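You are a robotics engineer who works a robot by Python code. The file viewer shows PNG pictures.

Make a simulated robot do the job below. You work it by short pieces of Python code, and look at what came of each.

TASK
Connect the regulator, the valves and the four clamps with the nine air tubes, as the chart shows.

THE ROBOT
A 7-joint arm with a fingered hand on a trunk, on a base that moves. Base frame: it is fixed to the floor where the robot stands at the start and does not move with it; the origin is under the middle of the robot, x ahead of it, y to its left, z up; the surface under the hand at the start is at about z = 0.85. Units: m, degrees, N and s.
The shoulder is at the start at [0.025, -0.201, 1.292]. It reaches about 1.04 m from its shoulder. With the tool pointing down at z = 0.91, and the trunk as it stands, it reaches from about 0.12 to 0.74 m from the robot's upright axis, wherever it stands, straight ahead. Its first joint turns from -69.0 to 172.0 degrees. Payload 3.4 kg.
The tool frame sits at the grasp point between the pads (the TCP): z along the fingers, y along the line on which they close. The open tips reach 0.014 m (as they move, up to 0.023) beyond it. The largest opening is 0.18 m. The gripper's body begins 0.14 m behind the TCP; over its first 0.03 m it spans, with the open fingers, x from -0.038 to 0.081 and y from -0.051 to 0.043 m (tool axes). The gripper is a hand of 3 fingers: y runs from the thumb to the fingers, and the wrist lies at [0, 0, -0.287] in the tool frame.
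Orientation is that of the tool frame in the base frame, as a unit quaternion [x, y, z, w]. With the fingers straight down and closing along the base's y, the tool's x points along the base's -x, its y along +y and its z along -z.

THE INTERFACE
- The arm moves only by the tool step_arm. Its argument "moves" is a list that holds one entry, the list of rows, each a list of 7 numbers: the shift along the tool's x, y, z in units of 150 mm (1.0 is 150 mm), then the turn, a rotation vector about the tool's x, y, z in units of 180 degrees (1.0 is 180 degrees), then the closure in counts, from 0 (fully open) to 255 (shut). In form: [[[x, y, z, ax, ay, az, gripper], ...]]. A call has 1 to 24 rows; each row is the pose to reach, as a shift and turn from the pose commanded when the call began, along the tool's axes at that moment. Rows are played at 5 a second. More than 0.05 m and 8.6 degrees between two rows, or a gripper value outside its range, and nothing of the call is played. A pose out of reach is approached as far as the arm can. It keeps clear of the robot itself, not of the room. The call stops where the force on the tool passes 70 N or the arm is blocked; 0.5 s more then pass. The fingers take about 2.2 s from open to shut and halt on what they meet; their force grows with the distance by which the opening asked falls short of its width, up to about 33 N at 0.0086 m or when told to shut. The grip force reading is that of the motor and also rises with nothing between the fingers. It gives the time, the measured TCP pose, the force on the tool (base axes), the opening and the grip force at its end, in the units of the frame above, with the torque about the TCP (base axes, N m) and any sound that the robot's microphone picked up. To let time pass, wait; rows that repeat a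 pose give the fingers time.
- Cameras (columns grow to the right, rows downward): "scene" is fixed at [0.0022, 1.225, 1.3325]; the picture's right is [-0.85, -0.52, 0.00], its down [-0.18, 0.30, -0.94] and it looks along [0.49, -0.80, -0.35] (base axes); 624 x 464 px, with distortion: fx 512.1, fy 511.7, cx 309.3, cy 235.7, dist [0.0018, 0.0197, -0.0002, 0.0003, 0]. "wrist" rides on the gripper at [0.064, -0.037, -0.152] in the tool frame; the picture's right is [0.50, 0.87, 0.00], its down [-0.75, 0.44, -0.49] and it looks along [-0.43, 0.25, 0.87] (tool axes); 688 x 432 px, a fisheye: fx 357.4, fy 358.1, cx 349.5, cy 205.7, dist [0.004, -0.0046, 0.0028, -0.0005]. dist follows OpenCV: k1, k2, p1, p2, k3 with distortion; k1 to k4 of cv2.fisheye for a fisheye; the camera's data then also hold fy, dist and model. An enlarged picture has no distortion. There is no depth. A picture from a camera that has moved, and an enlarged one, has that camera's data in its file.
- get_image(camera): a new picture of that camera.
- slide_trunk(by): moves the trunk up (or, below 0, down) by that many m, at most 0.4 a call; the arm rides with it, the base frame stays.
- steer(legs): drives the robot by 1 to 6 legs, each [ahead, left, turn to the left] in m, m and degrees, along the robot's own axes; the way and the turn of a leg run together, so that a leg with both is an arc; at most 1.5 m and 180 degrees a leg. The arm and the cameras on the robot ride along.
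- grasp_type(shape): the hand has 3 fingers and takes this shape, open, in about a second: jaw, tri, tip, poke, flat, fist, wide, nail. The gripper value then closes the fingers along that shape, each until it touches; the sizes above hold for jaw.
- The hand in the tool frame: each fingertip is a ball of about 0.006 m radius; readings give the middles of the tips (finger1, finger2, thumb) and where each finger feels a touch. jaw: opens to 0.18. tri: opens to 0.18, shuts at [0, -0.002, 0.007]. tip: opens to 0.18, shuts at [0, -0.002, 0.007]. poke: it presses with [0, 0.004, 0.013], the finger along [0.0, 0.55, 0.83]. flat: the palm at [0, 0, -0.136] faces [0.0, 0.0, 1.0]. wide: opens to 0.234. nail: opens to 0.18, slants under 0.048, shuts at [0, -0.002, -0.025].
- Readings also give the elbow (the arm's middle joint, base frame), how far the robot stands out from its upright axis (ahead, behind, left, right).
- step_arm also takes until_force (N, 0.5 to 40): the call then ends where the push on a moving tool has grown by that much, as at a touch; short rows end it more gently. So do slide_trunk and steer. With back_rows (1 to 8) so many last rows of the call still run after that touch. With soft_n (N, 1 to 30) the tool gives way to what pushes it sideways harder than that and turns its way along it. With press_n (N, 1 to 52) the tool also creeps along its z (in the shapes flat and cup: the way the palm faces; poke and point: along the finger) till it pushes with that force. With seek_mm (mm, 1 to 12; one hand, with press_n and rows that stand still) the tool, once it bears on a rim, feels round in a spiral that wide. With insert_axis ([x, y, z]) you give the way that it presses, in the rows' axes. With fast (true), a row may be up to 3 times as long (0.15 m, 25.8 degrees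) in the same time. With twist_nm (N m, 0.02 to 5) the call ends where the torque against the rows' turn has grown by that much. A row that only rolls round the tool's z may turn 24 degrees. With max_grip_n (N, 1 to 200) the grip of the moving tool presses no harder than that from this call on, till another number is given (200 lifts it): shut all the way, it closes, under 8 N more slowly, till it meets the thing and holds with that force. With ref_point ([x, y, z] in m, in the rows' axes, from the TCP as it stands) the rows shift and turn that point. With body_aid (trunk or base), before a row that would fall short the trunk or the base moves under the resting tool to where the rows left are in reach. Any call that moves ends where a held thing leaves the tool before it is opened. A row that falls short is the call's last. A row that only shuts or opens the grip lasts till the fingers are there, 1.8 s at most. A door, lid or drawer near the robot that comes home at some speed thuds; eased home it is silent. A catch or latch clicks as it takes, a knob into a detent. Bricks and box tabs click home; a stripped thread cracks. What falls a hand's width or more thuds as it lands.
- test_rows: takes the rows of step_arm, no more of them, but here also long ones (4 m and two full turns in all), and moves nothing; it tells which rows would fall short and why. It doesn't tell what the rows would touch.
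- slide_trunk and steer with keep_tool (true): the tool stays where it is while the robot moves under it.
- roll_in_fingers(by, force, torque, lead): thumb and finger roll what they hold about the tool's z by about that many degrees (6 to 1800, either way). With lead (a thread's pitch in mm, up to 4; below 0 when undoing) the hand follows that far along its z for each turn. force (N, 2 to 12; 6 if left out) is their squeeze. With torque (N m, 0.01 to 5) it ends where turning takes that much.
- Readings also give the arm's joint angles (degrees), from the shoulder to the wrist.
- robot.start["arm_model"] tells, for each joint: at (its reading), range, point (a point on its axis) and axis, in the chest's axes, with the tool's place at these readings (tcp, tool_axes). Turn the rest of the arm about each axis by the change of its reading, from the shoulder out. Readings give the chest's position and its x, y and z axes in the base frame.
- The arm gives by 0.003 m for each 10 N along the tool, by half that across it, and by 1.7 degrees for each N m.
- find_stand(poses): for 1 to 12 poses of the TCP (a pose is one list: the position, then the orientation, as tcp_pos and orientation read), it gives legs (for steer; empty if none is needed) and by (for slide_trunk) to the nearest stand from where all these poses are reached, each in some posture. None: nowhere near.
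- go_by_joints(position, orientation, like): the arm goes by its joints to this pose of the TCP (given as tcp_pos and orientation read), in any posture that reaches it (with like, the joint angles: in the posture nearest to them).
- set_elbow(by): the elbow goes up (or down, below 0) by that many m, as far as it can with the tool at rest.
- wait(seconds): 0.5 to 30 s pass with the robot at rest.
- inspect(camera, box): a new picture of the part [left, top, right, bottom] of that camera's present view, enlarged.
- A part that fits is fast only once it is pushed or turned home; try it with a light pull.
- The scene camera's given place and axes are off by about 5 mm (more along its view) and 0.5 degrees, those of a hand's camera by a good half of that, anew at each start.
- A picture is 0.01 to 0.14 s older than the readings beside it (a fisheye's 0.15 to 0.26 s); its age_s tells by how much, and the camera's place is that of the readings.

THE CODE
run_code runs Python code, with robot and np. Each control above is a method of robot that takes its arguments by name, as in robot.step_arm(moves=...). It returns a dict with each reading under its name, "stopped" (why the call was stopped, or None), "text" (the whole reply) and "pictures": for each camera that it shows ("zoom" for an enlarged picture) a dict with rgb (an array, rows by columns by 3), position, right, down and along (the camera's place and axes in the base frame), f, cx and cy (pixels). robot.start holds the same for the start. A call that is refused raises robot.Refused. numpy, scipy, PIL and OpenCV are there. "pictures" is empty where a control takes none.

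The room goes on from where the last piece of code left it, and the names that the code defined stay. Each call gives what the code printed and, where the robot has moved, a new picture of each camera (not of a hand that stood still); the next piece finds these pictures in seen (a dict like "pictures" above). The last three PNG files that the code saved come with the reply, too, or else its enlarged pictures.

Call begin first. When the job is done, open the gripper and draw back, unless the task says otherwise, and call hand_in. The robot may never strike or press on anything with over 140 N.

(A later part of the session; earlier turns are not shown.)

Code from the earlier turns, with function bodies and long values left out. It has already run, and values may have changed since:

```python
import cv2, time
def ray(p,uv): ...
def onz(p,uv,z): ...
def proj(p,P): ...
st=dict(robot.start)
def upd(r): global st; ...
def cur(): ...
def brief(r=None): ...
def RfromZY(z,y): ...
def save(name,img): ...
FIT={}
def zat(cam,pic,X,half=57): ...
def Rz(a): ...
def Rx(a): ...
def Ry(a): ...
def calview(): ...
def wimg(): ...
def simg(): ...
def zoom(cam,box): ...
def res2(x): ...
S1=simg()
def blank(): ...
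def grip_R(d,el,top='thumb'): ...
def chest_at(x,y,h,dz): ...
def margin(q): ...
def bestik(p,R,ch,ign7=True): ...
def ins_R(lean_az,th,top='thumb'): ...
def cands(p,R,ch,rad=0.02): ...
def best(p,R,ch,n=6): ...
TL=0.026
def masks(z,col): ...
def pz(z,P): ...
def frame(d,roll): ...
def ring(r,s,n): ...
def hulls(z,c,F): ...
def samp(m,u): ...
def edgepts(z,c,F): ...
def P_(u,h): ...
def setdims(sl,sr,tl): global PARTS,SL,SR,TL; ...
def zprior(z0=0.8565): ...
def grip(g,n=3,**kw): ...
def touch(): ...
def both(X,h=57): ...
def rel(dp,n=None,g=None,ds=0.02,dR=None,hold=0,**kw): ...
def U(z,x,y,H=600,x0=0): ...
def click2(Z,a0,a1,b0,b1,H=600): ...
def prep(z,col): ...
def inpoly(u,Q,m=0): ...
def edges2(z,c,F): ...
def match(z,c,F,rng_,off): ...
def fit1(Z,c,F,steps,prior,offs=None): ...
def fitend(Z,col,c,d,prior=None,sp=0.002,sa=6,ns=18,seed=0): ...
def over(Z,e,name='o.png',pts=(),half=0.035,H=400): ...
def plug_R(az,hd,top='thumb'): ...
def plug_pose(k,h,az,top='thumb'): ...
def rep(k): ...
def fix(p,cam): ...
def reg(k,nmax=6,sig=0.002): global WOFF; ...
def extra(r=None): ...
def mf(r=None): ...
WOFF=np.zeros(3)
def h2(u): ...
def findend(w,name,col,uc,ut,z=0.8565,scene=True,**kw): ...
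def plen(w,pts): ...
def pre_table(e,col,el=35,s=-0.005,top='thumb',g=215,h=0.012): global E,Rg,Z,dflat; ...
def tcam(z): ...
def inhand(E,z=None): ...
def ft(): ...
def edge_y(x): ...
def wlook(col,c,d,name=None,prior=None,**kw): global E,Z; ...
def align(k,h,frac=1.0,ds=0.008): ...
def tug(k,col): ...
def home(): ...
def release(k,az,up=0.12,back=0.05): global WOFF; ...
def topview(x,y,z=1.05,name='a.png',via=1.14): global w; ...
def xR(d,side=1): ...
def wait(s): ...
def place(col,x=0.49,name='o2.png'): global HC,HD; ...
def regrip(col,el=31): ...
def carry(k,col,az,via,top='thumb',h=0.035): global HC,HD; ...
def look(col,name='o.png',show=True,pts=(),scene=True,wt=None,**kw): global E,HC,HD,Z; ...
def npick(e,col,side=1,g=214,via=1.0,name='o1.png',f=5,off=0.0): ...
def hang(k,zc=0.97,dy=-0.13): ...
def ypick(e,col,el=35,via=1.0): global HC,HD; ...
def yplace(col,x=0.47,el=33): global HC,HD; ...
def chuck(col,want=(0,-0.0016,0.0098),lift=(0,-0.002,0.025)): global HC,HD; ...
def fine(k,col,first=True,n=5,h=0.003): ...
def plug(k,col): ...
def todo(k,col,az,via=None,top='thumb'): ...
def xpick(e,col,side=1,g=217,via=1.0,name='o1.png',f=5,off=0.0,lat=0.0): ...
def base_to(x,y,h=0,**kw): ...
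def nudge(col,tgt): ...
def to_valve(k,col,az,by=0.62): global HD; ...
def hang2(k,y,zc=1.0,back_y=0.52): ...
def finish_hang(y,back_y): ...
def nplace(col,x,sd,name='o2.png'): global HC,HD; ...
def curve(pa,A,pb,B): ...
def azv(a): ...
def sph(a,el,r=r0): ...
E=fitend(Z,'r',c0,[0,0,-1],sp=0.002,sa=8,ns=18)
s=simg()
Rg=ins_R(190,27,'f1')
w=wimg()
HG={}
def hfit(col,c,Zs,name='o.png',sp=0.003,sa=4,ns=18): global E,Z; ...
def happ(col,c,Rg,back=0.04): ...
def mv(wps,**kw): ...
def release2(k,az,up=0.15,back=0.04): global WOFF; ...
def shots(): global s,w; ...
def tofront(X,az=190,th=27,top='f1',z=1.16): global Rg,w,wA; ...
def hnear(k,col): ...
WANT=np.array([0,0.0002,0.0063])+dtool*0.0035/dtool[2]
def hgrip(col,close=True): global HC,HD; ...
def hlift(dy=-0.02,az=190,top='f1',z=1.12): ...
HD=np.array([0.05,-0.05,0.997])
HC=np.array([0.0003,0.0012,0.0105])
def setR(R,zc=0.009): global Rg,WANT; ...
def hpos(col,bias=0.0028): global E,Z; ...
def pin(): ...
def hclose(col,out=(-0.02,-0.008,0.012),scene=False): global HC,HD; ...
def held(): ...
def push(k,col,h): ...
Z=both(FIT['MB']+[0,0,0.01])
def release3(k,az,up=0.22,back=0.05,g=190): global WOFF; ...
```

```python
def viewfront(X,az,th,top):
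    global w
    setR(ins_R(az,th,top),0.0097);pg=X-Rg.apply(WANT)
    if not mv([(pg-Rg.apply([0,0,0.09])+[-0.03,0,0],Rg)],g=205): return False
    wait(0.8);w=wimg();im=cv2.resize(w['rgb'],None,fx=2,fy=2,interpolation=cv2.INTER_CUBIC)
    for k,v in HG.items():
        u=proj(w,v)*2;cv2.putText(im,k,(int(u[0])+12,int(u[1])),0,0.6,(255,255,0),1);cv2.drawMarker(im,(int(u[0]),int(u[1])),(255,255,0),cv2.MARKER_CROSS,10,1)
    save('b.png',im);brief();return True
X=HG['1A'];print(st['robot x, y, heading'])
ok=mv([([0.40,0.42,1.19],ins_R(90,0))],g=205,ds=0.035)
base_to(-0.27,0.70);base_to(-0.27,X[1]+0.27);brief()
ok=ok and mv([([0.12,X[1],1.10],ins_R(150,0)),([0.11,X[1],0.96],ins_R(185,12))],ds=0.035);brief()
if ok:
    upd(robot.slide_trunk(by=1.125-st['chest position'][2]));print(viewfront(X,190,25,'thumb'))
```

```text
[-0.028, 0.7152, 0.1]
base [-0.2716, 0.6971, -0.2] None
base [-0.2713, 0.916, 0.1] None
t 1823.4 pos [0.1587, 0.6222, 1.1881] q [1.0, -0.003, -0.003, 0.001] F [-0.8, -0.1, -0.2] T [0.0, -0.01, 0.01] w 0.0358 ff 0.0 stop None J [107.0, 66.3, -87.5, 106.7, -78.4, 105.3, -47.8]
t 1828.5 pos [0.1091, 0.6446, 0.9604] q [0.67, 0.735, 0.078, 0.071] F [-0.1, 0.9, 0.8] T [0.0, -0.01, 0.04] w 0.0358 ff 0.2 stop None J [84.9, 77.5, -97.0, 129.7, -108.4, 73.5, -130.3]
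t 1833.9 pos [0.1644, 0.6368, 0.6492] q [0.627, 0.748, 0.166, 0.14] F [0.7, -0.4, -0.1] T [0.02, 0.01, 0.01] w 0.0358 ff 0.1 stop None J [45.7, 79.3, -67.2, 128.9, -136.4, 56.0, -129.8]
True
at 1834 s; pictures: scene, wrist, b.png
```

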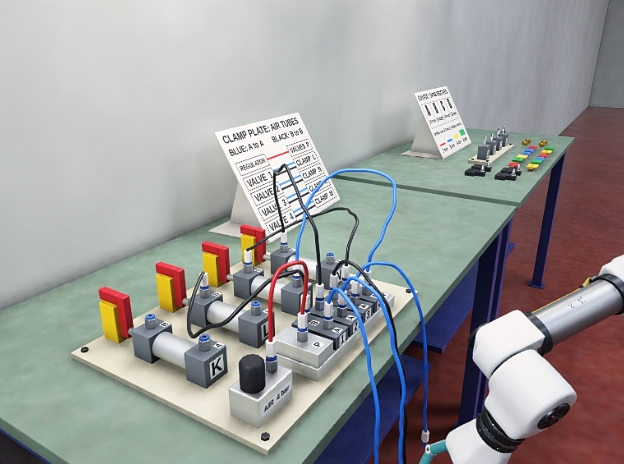

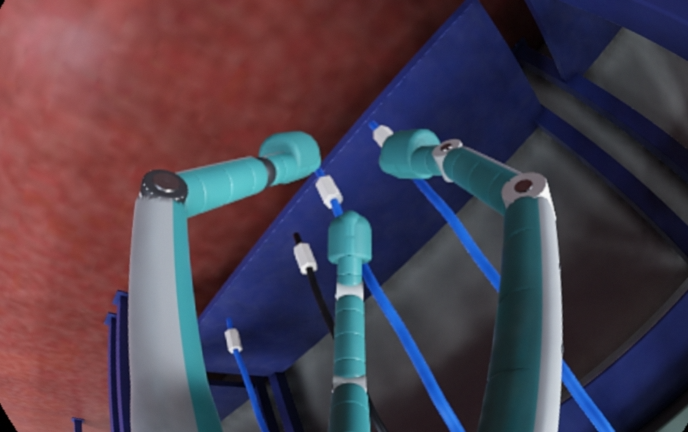

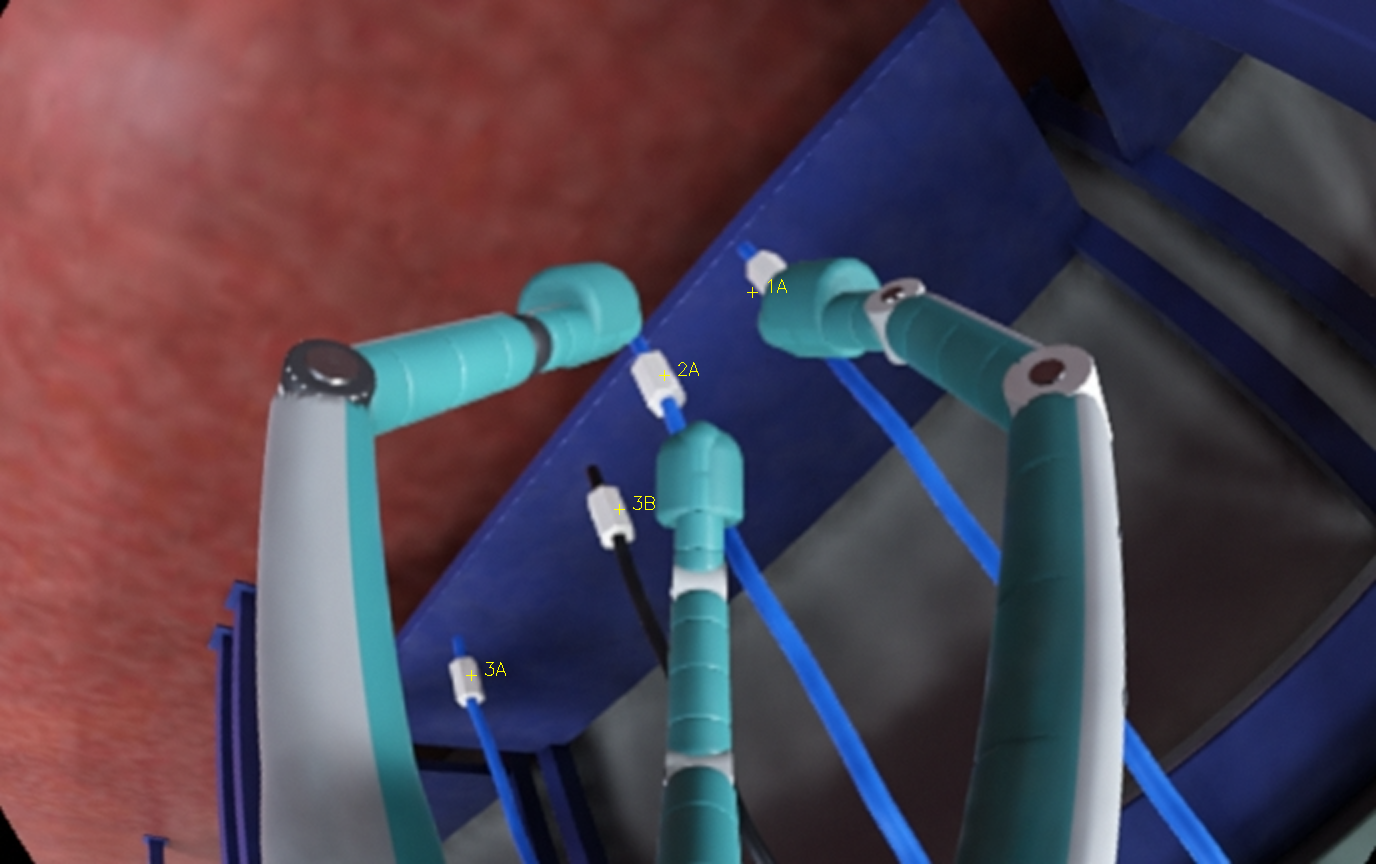

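```python
HG['1A']=onz(w,h2((768,275)),0.559);print(HG['1A'])
hnear('1A','b');print(hpos('b',0.0022))
```

```text
[0.2334 0.6544 0.559 ]
in hand c [0.0021 0.0058 0.0637] d [-0.0266 -0.4232  0.9057] theta 25.1 n [72]
[0.2251 0.6581 0.5756] [ 0.0028 -0.0289 -0.9996] [-0.  0.]
in hand c [ 0.0064 -0.0042  0.0331] d [-0.0281 -0.4242  0.9051] theta 25.2 n [92, 66]
[0.2256 0.6575 0.5751] [ 0.0038 -0.0289 -0.9996] [-0.2  0.4  0.2 -0.4]
t 1837.2 pos [0.2173, 0.6501, 0.6064] q [0.626, 0.749, 0.165, 0.139] F [1.2, 0.0, 0.2] T [0.01, 0.02, 0.03] w 0.0358 ff 0.2 stop None J [46.2, 70.1, -67.5, 117.9, -136.9, 55.5, -133.7]
near [-0.0005 -0.0009  0.0083] [81] shift [ 0.2 -0.4  0.3]
near [-0.0002 -0.0019  0.0112] [79] shift [ 0.4 -0.3  0.4]
near [-0.0004 -0.0014  0.0102] [80] shift [-0.6  1.1 -0.9]
True
at 1842 s; pictures: scene, wrist, o.png, o1.png
```

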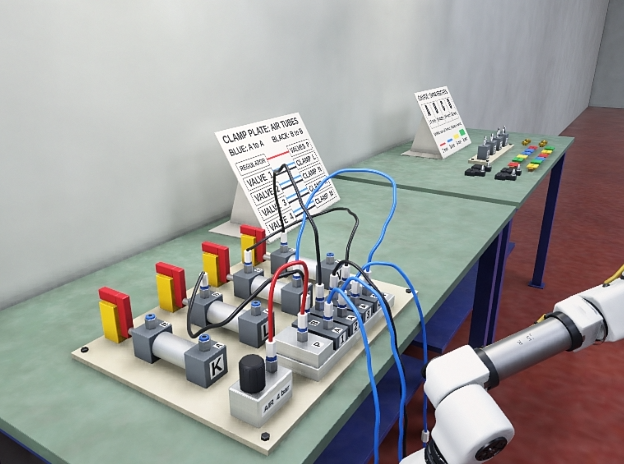

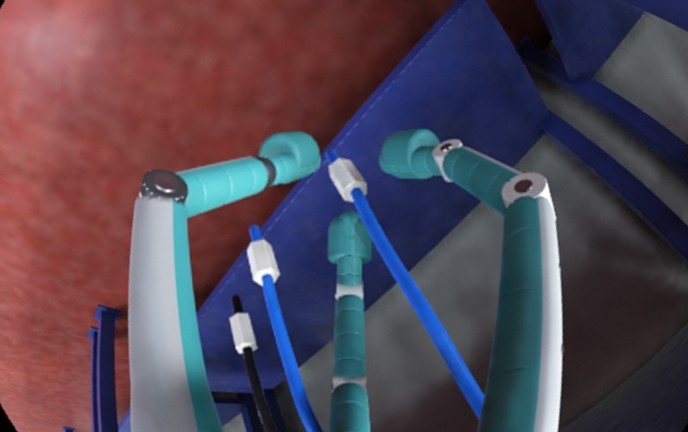

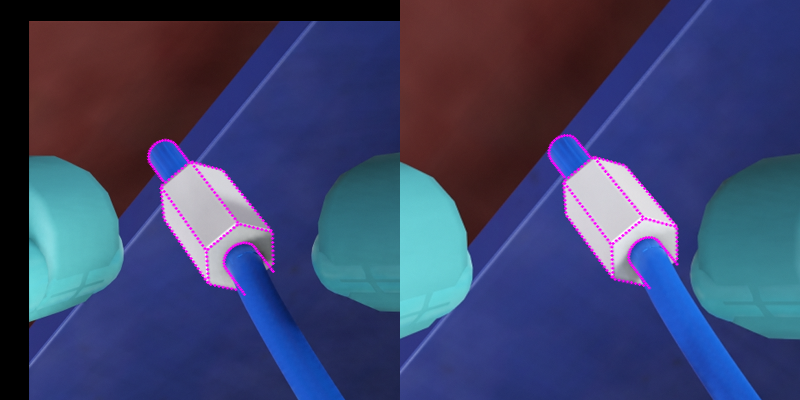

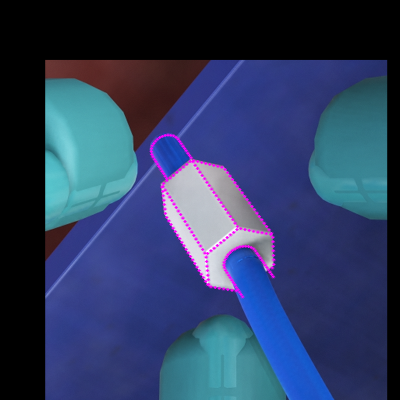

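```python
def hclose(col,out=(-0.02,-0.008,0.012),scene=False,hd=(0.08,-0.10,0.99)):
    global HC,HD
    grip(232,4,max_grip_n=15);grip(250,3);ft()
    if 'touch' not in st['text'] or np.linalg.norm(np.mean(st['fingertips'],0)[:2]-[0,0.001])>0.0022: print('off centre');return False
    grip(255,3,max_grip_n=24)
    rel(out,ds=0.006,hold=4);ft();print('pin',pin())
    HC=np.array([0,0.001,0.0095]);HD=np.array(hd);look(col,sa=9,ns=36,scene=scene)
    t=np.array(st['fingertips']);return 'touch' in st['text'] and t[:2,1].mean()-t[2,1]>0.010
print(hclose('b',(-0.012,0.004,0.012),hd=(0,-0.2,0.98)))
```

```text
g 250 w 0.0145 ff 13.9 F [-0.18, -0.06, -0.25] tips [[9, 4, 6], [-8, 5, 6], [1, -10, 6]] ['touch: [[0.0062, 0.0041, 0.005], [-0.0042, 0.0027, 0.0053], [0.0007, -0.0052, 0.0065]]']
g 255 w 0.0151 ff 24.4 F [0.14, -0.19, -0.02] tips [[8, 6, 6], [-7, 6, 5], [0, -8, 4]] ['touch: [[0.0059, 0.004, 0.0056], [-0.005, 0.0042, 0.0053], [0.0002, -0.0044, 0.005]]']
pin (-0.5, 27.2)
in hand c [-0.0001  0.0011  0.0079] d [-0.1495 -0.0407  0.9879] theta 8.9 n [39]
True
at 1848 s; pictures: scene, wrist, o.png
```

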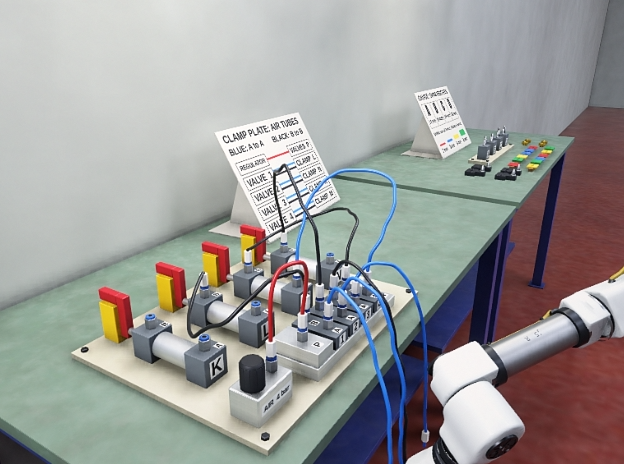

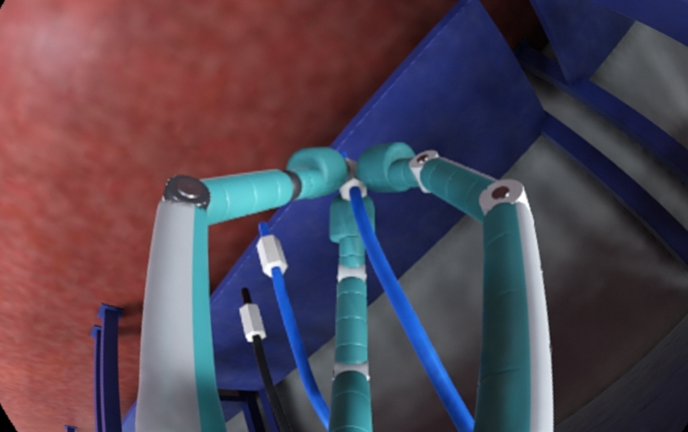

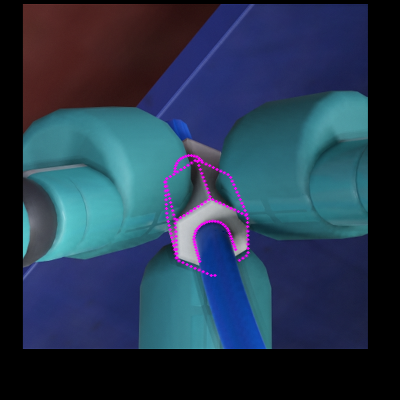

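```python
HG.pop('1A');HC=np.array([0,0.0005,0.0085]);HD=np.array([0.02,-0.22,0.975])
ok=hlift(0.03,az=180,top='thumb',z=1.12) and held()
if ok:
    ok=mv([([0.20,0.76,1.14],ins_R(140,0))]) and held();base_to(-0.13,0.88);ok=ok and held()
if ok:
    ok=mv([([0.36,0.82,1.15],ins_R(95,0))]) and held() and mv([([0.46,0.76,1.12],ins_R(55,5))]) and held()
if ok: look('b',sa=8,ns=30)
brief()
```

```text
t 1855.4 pos [0.1395, 0.6923, 1.1208] q [0.707, 0.707, 0.002, 0.001] F [-0.3, 0.4, -0.1] T [0.02, 0.02, -0.01] w 0.0147 ff 23.7 stop None J [79.9, 58.5, -61.9, 115.3, -87.4, 109.4, -124.3]
g 255 w 0.0147 ff 23.7 F [-0.3, 0.4, -0.1] tips [[7, 4, 5], [-7, 6, 6], [0, -9, 5]] ['touch: [[0.0045, 0.0039, 0.0043], [-0.0055, 0.0035, 0.0047], [0.0001, -0.0061, 0.0061]]']
pin (-1.5, 27.0) True
pin (-0.6, 27.4) True
base [-0.129, 0.8799, -0.2] None
pin (0.1, 26.5) True
pin (0.1, 26.5) True
pin (0.1, 26.5) True
in hand c [ 0.0004 -0.0003  0.0101] d [ 0.0259 -0.1139  0.9932] theta 6.7 n [51, 71]
t 1865.1 pos [0.4602, 0.757, 1.1185] q [0.952, -0.302, -0.014, 0.042] F [-0.1, 0.6, 0.1] T [0.01, 0.0, -0.01] w 0.0149 ff 24.0 stop None J [92.3, 29.6, -83.9, 73.3, -91.5, 102.2, -11.5]
at 1865 s; pictures: scene, wrist, o.png
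```

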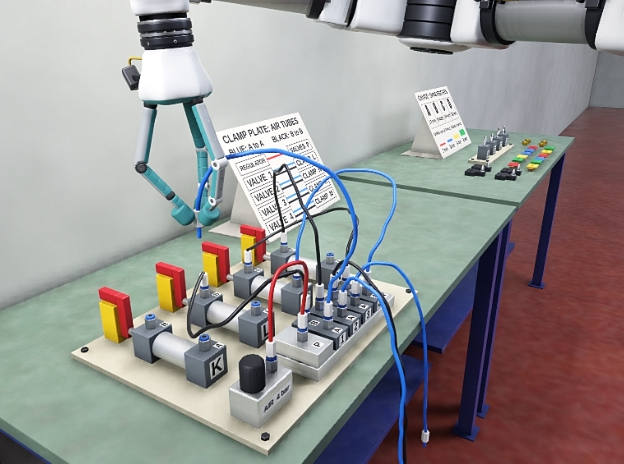

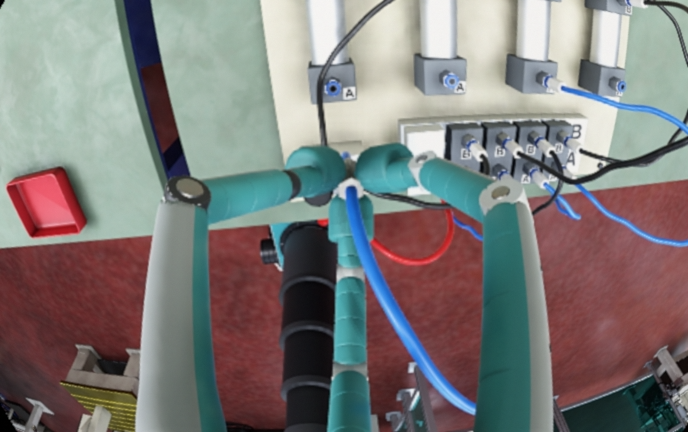

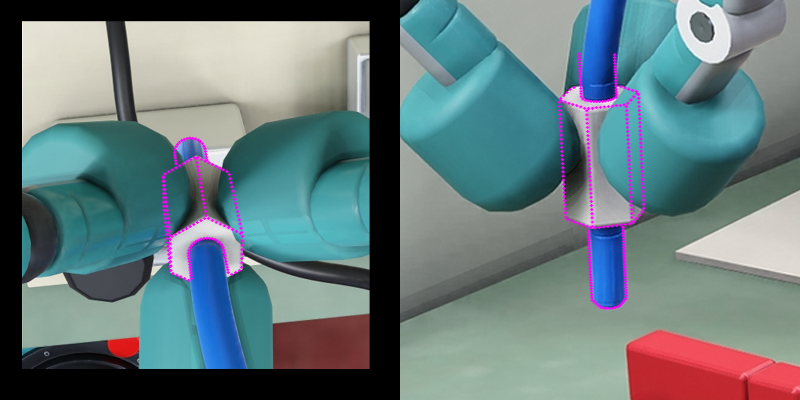

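```python
grip(255,3,max_grip_n=33)
ok=carry('LA','b',45,[([0.47,0.68,1.08],plug_R(48,HD))]);print(ok)
if ok and held():
    wait(1.5);look('b',sp=0.001,sa=4,ns=12);rep('LA')
```

```text
t 1870.1 pos [0.4666, 0.639, 1.0027] q [0.923, -0.379, -0.037, 0.047] F [0.8, 0.1, -0.4] T [-0.03, -0.01, 0.01] w 0.0158 ff 32.7 stop None J [83.0, 40.0, -86.1, 70.4, -95.2, 94.2, -15.3]
g 255 w 0.0158 ff 32.7 F [0.19, 0.26, -0.17] tips [[7, 6, 5], [-8, 5, 5], [0, -8, 4]] ['touch: [[0.0041, 0.0039, 0.0054], [-0.0052, 0.0031, 0.0047], [-0.0004, -0.0048, 0.0047]]']
reg ['LA'] WOFF [ 0.1 -1.5 -0.1] res [0.0]
in hand c [0.0007 0.     0.009 ] d [ 0.0238 -0.1547  0.9877] theta 9.0 n [54, 79]
tip-hole mm [ 0.9 -0.5 36.3] tilt [1.2 2.1] offs [-0.1 -0.   0.1 -0.1]
True
pin (1.2, 27.2) True
in hand c [0.0006 0.0002 0.009 ] d [ 0.0284 -0.1598  0.9867] theta 9.3 n [54, 75]
tip-hole mm [ 0.9 -0.6 36.3] tilt [1.6 2.1] offs [-0.1 -0.   0.1 -0.1]
at 1876 s; pictures: scene, wrist, o.png
```

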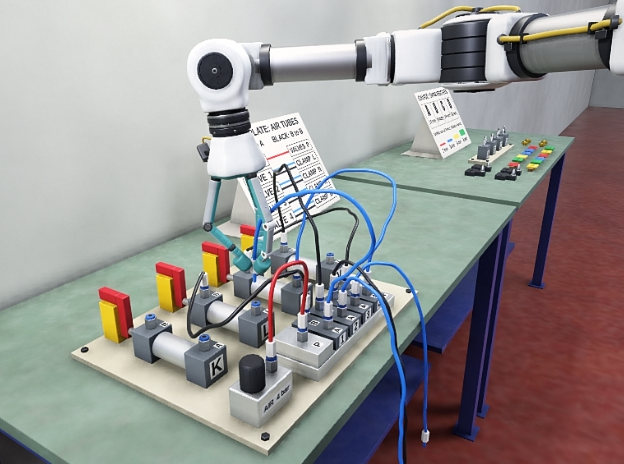

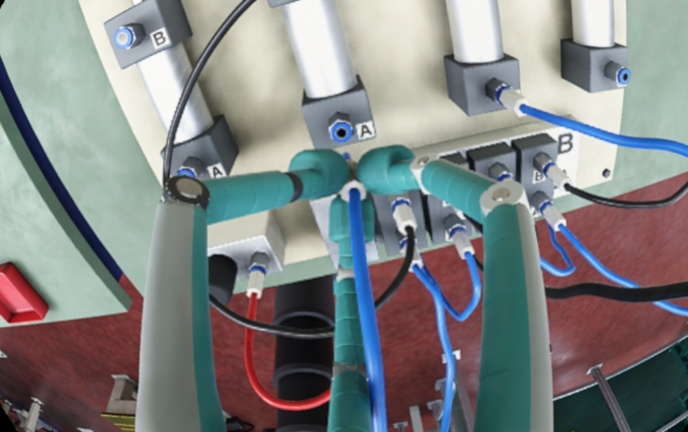

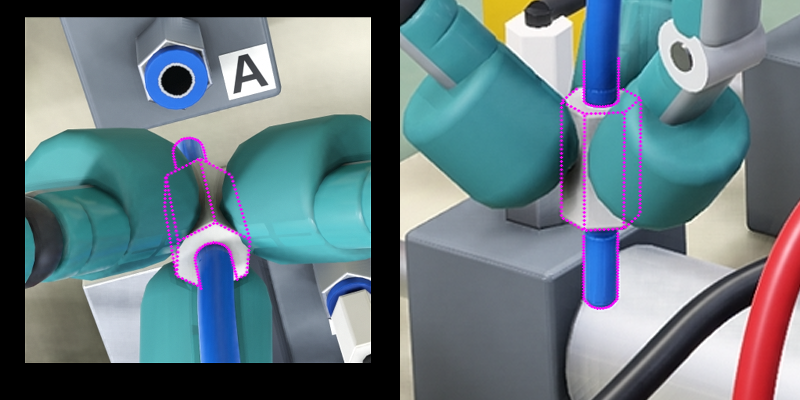

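```python
def pred(k,col):
    global Z,E
    w_=wimg();p,R=tcam(w_);c=p+R.apply(HC);d=R.apply(HD);X=c+0.018*d
    Z=[zat('wrist',w_,X),zat('scene',S1,X,52)];E=dict(E);E.update(c=c,d=d,tip=c+TL*d,F=R.as_matrix()@HF,offs=np.zeros((2,2)));rep(k)
def keepF():
    global HF
    HF=tcam(Z[0])[1].inv().as_matrix()@E['F']
keepF();align('LA',0.022);reg('LA');pred('LA','b')
align('LA',0.003);pred('LA','b');over(Z,E,'o1.png',pts=[FIT['LA']],half=0.025,H=600)
```

```text
reg ['LA'] WOFF [ 0.3  0.1 -0.2] res [0.0]
tip-hole mm [ 0.2  0.6 22.3] tilt [ 0.1 -0.4] offs [0. 0. 0. 0.]
tip-hole mm [-0.4  1.4  2.5] tilt [0.3 0.2] offs [0. 0. 0. 0.]
at 1879 s; pictures: scene, wrist, o1.png
```

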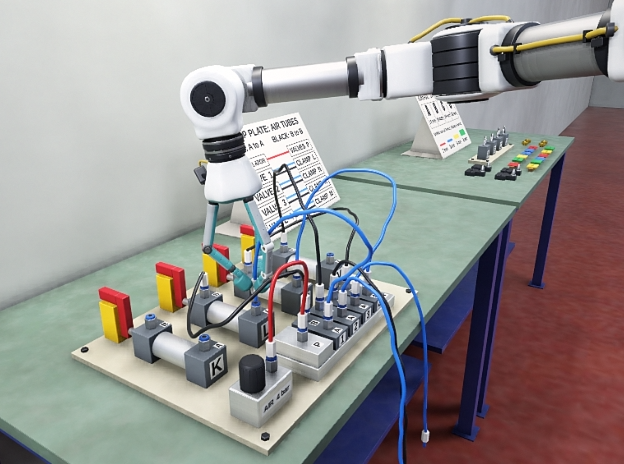

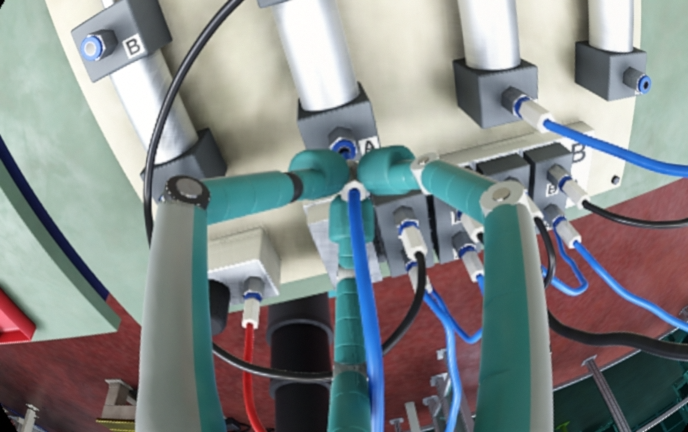

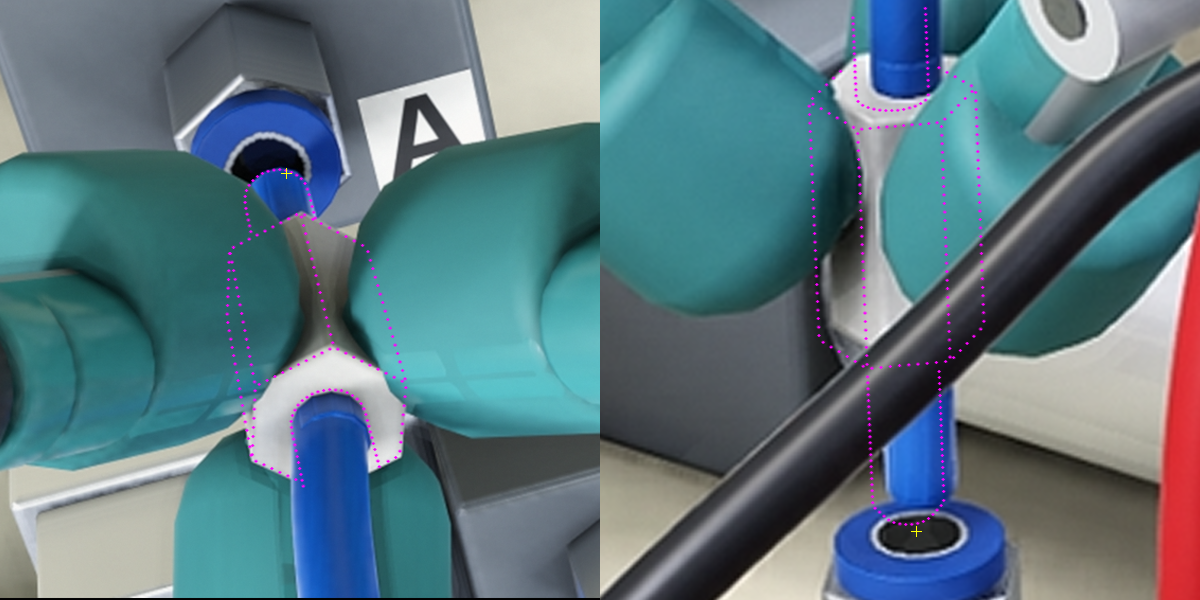

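```python
from scipy.ndimage import map_coordinates as mc
def ringfit(z,X,rng=0.0035):
    g=cv2.GaussianBlur(z['rgb'].min(2).astype(np.float32),(0,0),1.0);a=np.linspace(0,2*np.pi,72,endpoint=False);C=np.c_[np.cos(a),np.sin(a),0*a]
    def sc(P,r):
        v=[mc(g,pz(z,P+C*q)[:,::-1].T,order=1,mode='nearest') for q in (r-0.0007,r,r+0.0007)]
        return np.clip(v[1]-np.maximum(v[0],v[2]),0,80).mean()
    b=max((sc(X+[dx,dy,0],0.0035),dx,dy) for dx in np.arange(-rng,rng+1e-6,0.00025) for dy in np.arange(-rng,rng+1e-6,0.00025))
    b=max((sc(X+[b[1]+dx,b[2]+dy,0],r),b[1]+dx,b[2]+dy,r) for dx in np.arange(-3,4)*0.00007 for dy in np.arange(-3,4)*0.00007 for r in (0.0034,0.0035,0.0036))
    return b
def reg2(k):
    global WOFF
    z=zat('wrist',wimg(),FIT[k]);b=ringfit(z,FIT[k])
    if b[0]>12: WOFF=WOFF-[b[1],b[2],0]
    print('ring',round(b[0],1),np.round(np.array(b[1:])*1000,2),'WOFF',np.round(WOFF*1000,1));return b[0]>12
def look2(k,col):
    # hand-frame pose of the end is known; find the hand's depth along the wrist ray from the scene picture
    global Z,E
    pred(k,col);e0=dict(E);r_=ray(Z[0],pz(Z[0],e0['c']))
    e=fitend(Z,col,e0['c'],e0['d'],prior=lambda c,d:np.r_[np.cross(c-e0['c'],r_)*3,(d-e0['d'])*0.05],sp=0.001,sa=0.5,ns=12);E=e;print('n',e['n'],'dc',np.round((e['c']-e0['c'])*1000,1));rep(k)
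    over(Z,E,'o1.png',pts=[FIT[k]],half=0.025,H=600)
reg2('LA');look2('LA','b')
```

```text
ring 43.0 [0.93 1.5  3.6 ] WOFF [-0.6 -1.4 -0.2]
tip-hole mm [-1.3 -0.1  2.5] tilt [0.3 0.2] offs [0. 0. 0. 0.]
n [51, 39] dc [ 0.4 -0.   0.7]
tip-hole mm [-0.8 -0.1  3.2] tilt [0.4 0.1] offs [ 0.   0.1 -0.1  0.1]
at 1879 s; pictures: o1.png
```

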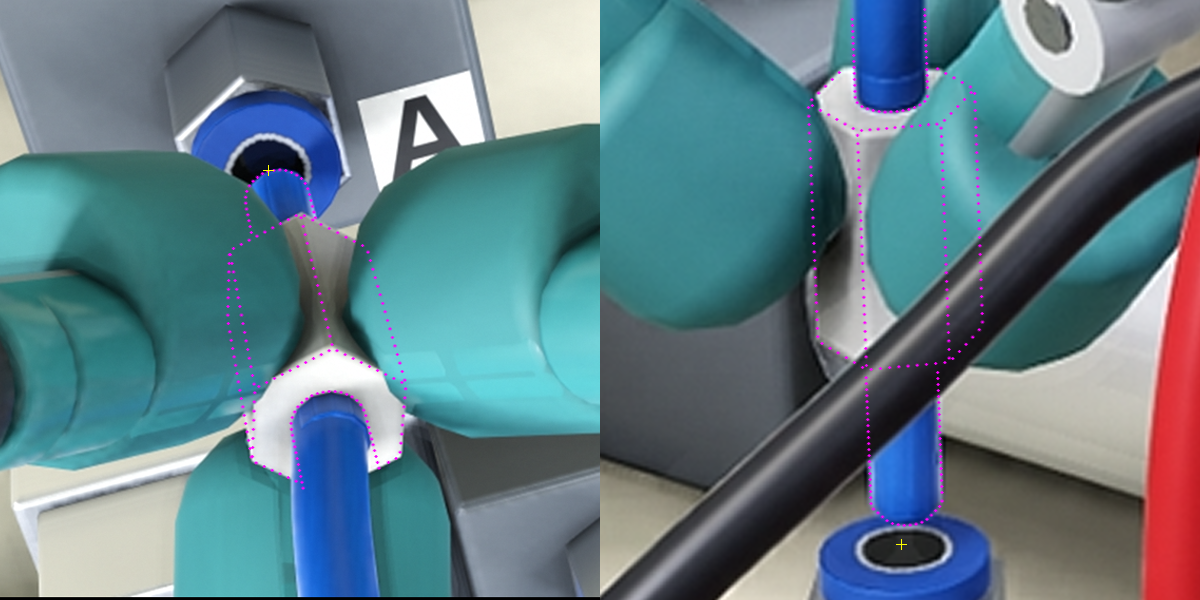

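```python
rel([0.0005,0.0,0],n=1,hold=2);ok=push('LA','b',0.0034);print(ok)
Z=both(FIT['LA']+[0,0,0.01]);over(Z,None,'o2.png')
if ok: print(release3('LA',40));wait(1.5);shots()
```

```text
mouth [-0.17, -0.05, 0.23]
5 1.91 | 7 3.46 | 9 2.63 | 11 4.73 | 13 7.02 | 15 8.86 | 17 9.33 | 19 8.19 heard: snap | home [-1.28, -0.76, 13.95]
pull [-0.97, 1.34, -6.12] [] hand rose 2.1
True
t 1907.6 pos [0.5054, 0.6731, 1.1686] q [0.923, -0.378, -0.043, 0.066] F [0.3, 0.6, 0.0] T [0.0, -0.02, -0.01] w 0.0463 ff 0.0 stop None J [99.6, 28.7, -89.1, 54.6, -88.1, 108.0, -19.7]
True
at 1909 s; pictures: scene, wrist, o2.png, a.png, b.png
```

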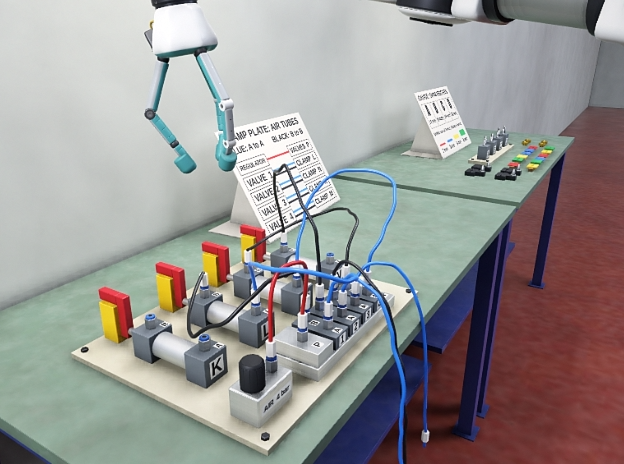

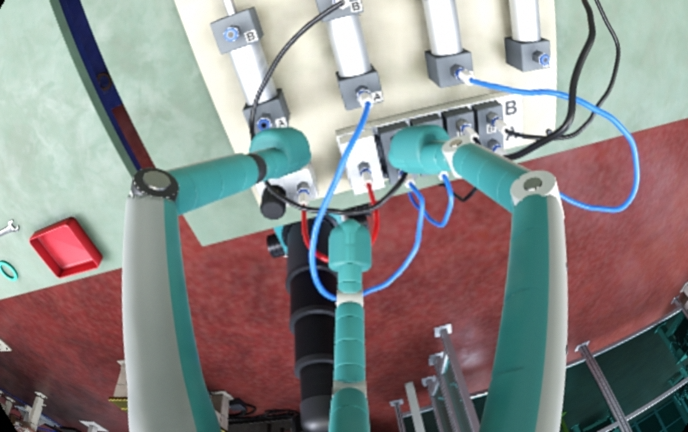

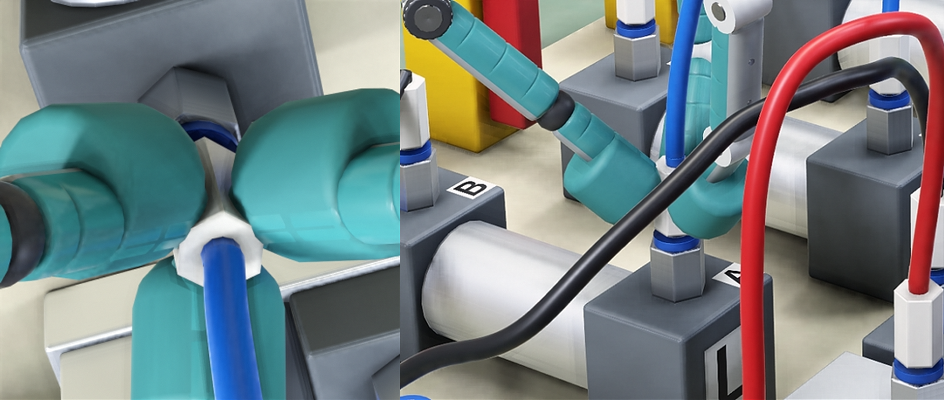

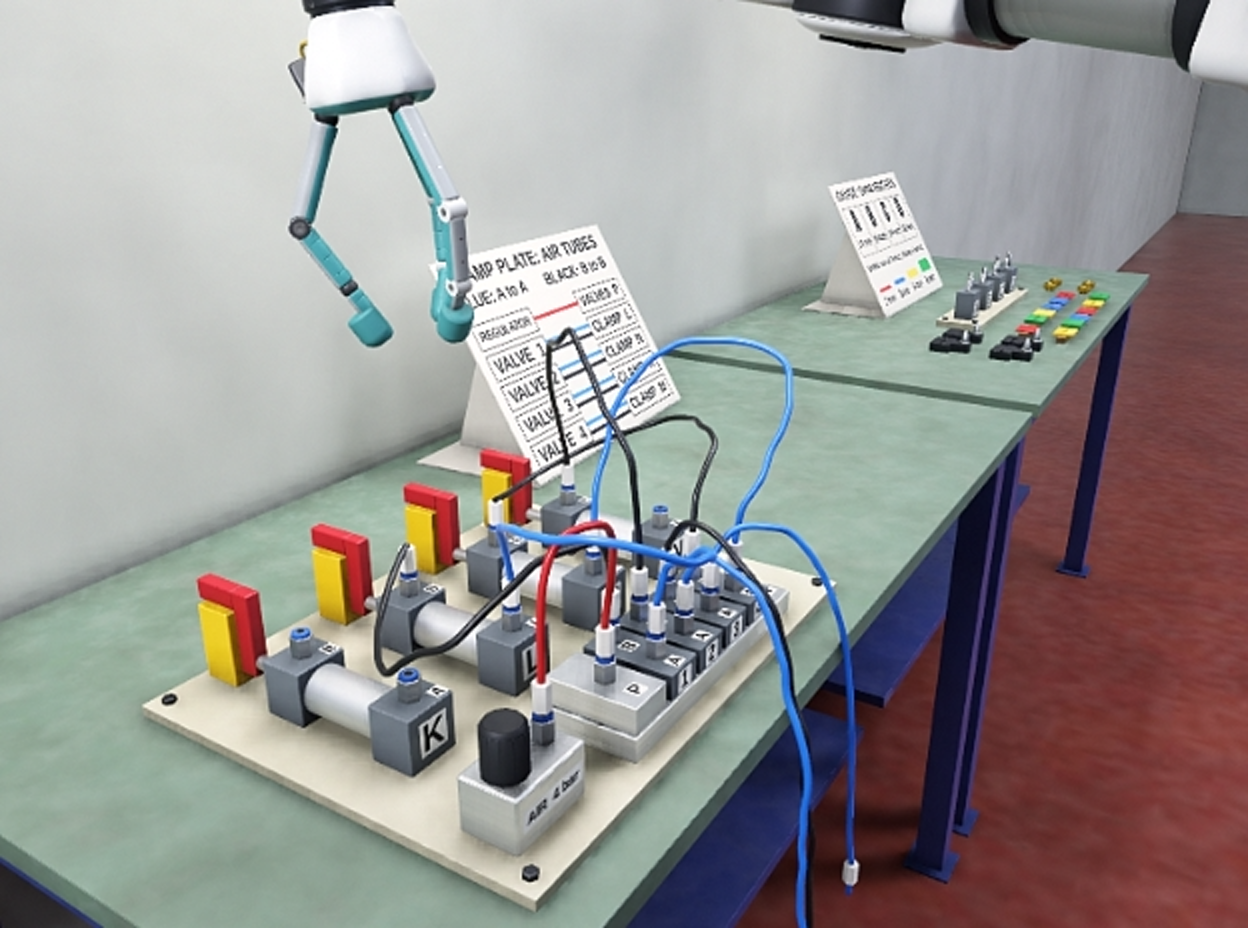

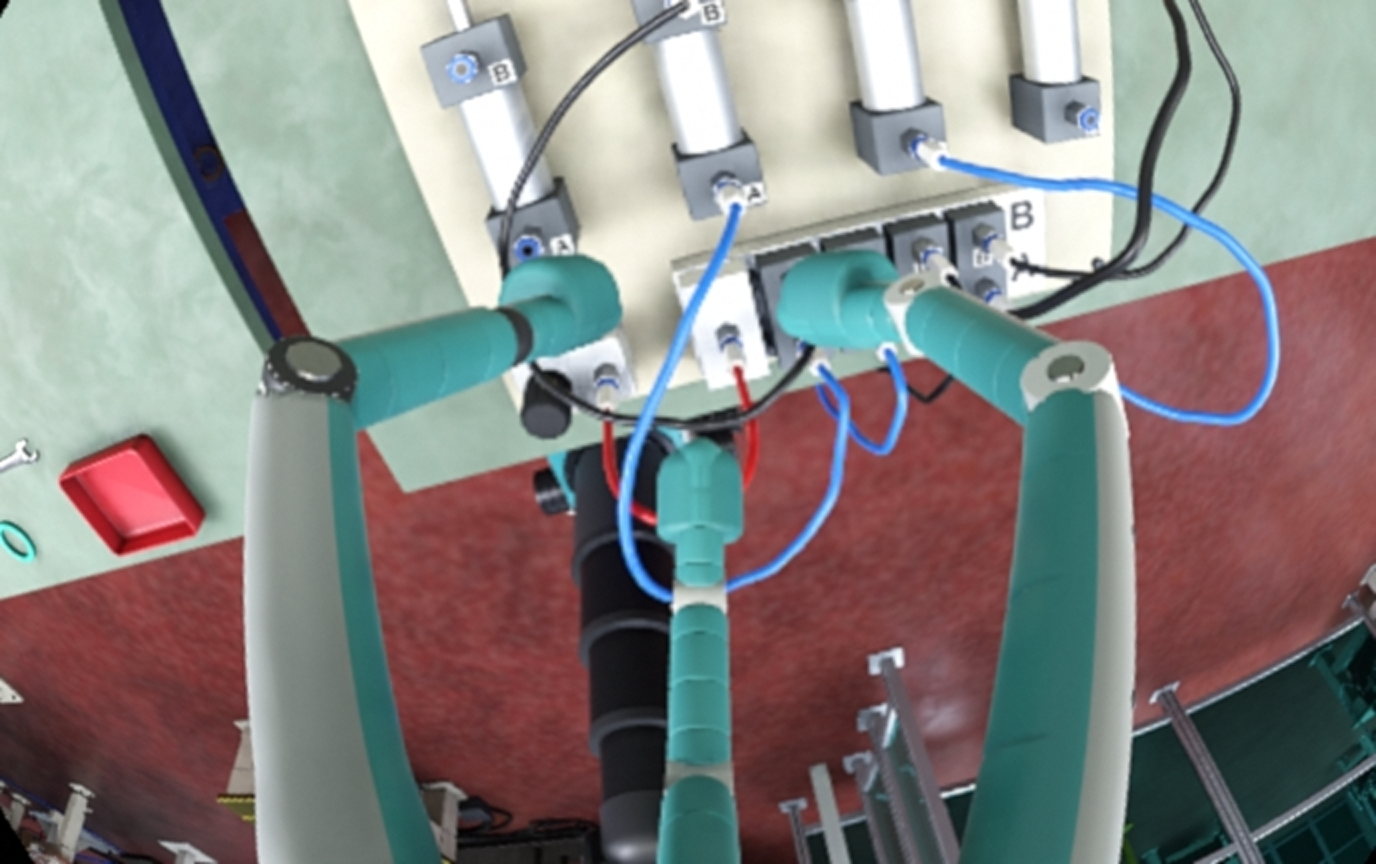

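```python
print('1B');C1B=curve(w,[(640,32),(590,75),(550,125),(520,180),(505,240),(535,368),(570,400),(620,418),(690,425),(750,410),(790,378)],s,[(405,547),(388,585),(378,630),(378,660),(388,672),(410,657),(445,645),(470,625),(500,597),(525,572),(560,550),(600,545)])
print('1A');C1A=curve(w,[(715,265),(680,340),(645,420),(625,500),(640,570),(750,578),(800,545),(835,480)],s,[(510,575),(503,535),(520,532),(560,540),(610,543),(660,553),(700,560),(715,553),(690,545),(668,560),(660,590)])
```

```text
1B
[0.563  0.6629 0.8613] 0.0
[0.5473 0.6991 0.8739] 0.0
[0.5302 0.7275 0.9038] 0.0
[0.5079 0.7503 0.9224] 1.3
[0.4813 0.769  0.9352] 0.0
[0.4175 0.7713 0.9745] 0.1
[0.4017 0.7552 0.992 ] 0.0
[0.392  0.7297 1.0076] 0.1
[0.3831 0.6948 1.0177] 0.2
[0.3778 0.6624 1.012 ] 0.1
[0.3837 0.637  1.0017] 0.1
1A
[0.4515 0.6599 0.9847] 0.0
[0.4328 0.6864 1.0163] 0.0
[0.406  0.7131 1.0353] 0.0
[0.3737 0.7344 1.0513] 0.1
[0.3296 0.7408 1.0588] 0.0
[0.2765 0.6878 1.038 ] 0.0
[0.2828 0.6538 1.0284] 0.0
[0.3128 0.6243 1.0133] 0.0
at 1909 s; pictures: none, as the robot has not moved
```

```python
def tofront2(X,az=190,th=25):
    p,R=cur();bx,by,_=st['robot x, y, heading']
    if not mv([([p[0],p[1],1.2],R),([bx+0.44,by-0.26,1.2],ins_R(90,0))],g=205,ds=0.035): return False
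    base_to(-0.27,X[1]+0.27)
    if not mv([([0.12,X[1],1.12],ins_R(150,0)),([0.11,X[1],0.96],ins_R(185,12))],ds=0.035): return False
    upd(robot.slide_trunk(by=1.135-st['chest position'][2]));return viewfront(X,az,th,'thumb')
HG['3B']=np.array([0.2285,0.545,0.592]);print(tofront2(HG['3B']))
```

```text
base [-0.2703, 0.8139, -0.1] None
t 1923.7 pos [0.1569, 0.5392, 0.6821] q [0.629, 0.747, 0.163, 0.139] F [0.0, 0.2, 0.6] T [0.02, -0.04, 0.0] w 0.0359 ff 0.0 stop None J [48.8, 80.8, -68.7, 131.4, -133.8, 58.1, -129.3]
True
at 1924 s; pictures: scene, wrist, b.png
```

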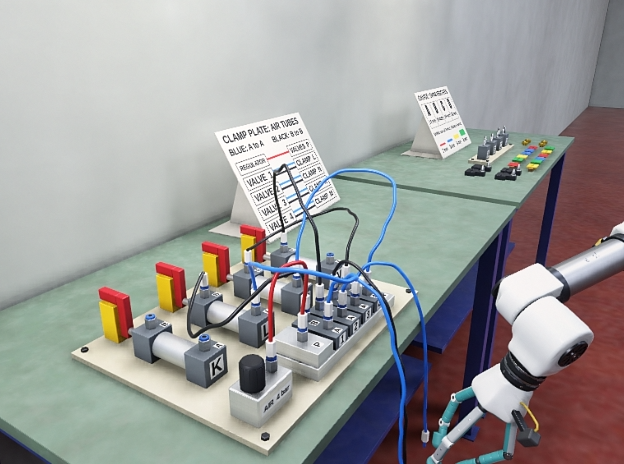

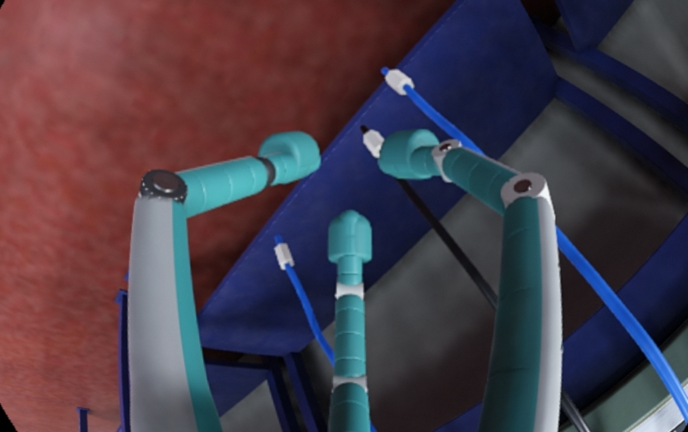

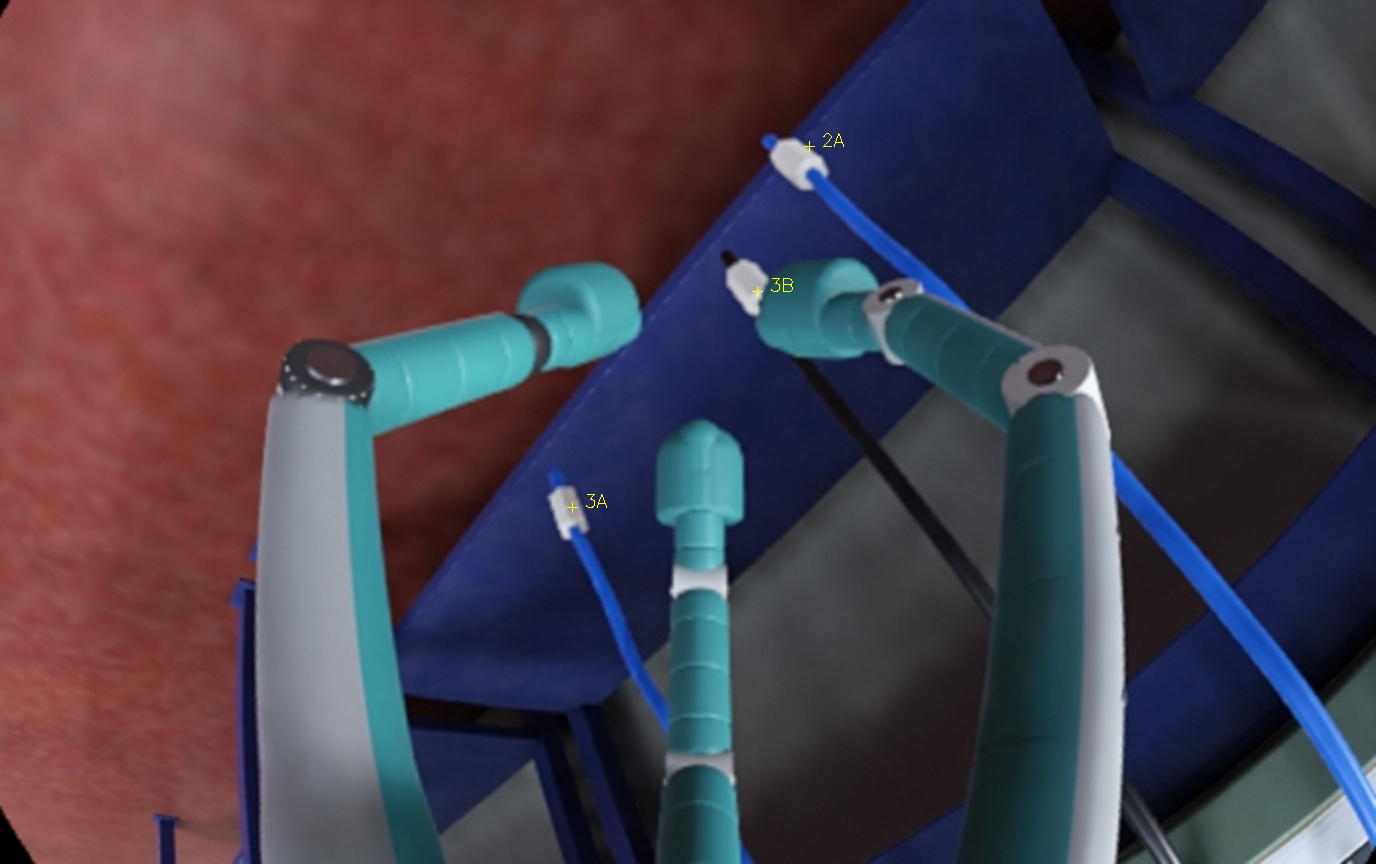

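```python
HG['3B']=onz(w,h2((748,285)),0.595);print(HG['3B'])
hnear('3B','k');ok=hpos('k',0.0018);print(ok)
if ok: print(hclose('k',(-0.015,0.0,0.012),hd=(0,-0.2,0.98)))
```

```text
[0.2199 0.5459 0.595 ]
in hand c [0.     0.0074 0.0801] d [-0.011  -0.4157  0.9095] theta 24.6 n [122]
[0.2217 0.548  0.598 ] [ 0.0074 -0.0064 -1.    ] [-0.  0.]
in hand c [ 0.0005 -0.001   0.0482] d [-0.0107 -0.4149  0.9098] theta 24.5 n [147, 118]
[0.2217 0.5477 0.598 ] [ 0.0093 -0.0054 -0.9999] [-0.1  0.2  0.1 -0.2]
t 1927.1 pos [0.2017, 0.5437, 0.6426] q [0.626, 0.749, 0.166, 0.138] F [0.0, -0.6, 0.2] T [-0.02, 0.01, -0.02] w 0.0359 ff 0.1 stop None J [48.2, 73.7, -69.3, 121.4, -134.7, 55.6, -133.2]
near [-0.0005 -0.0017  0.0102] [158] shift [ 0.1  0.4 -0. ]
True
g 250 w 0.0108 ff 15.1 F [-0.2, -0.08, 0.22] tips [[8, 4, 7], [-9, 6, 7], [0, -8, 6]] ['touch: [[0.0062, 0.0044, 0.0057], [-0.0064, 0.0037, 0.0055], [0.0009, -0.0033, 0.0064]]']
g 255 w 0.0108 ff 24.2 F [0.18, -0.26, 0.05] tips [[10, 6, 8], [-8, 6, 6], [0, -6, 5]] ['touch: [[0.0062, 0.0042, 0.0055], [-0.006, 0.0048, 0.0068], [0.0006, -0.0025, 0.0055]]']
pin (-0.6, 28.0)
in hand c [0.0003 0.0011 0.0099] d [-0.0222 -0.2402  0.9705] theta 14.0 n [52]
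True
at 1935 s; pictures: scene, wrist, o1.png, o.png
```

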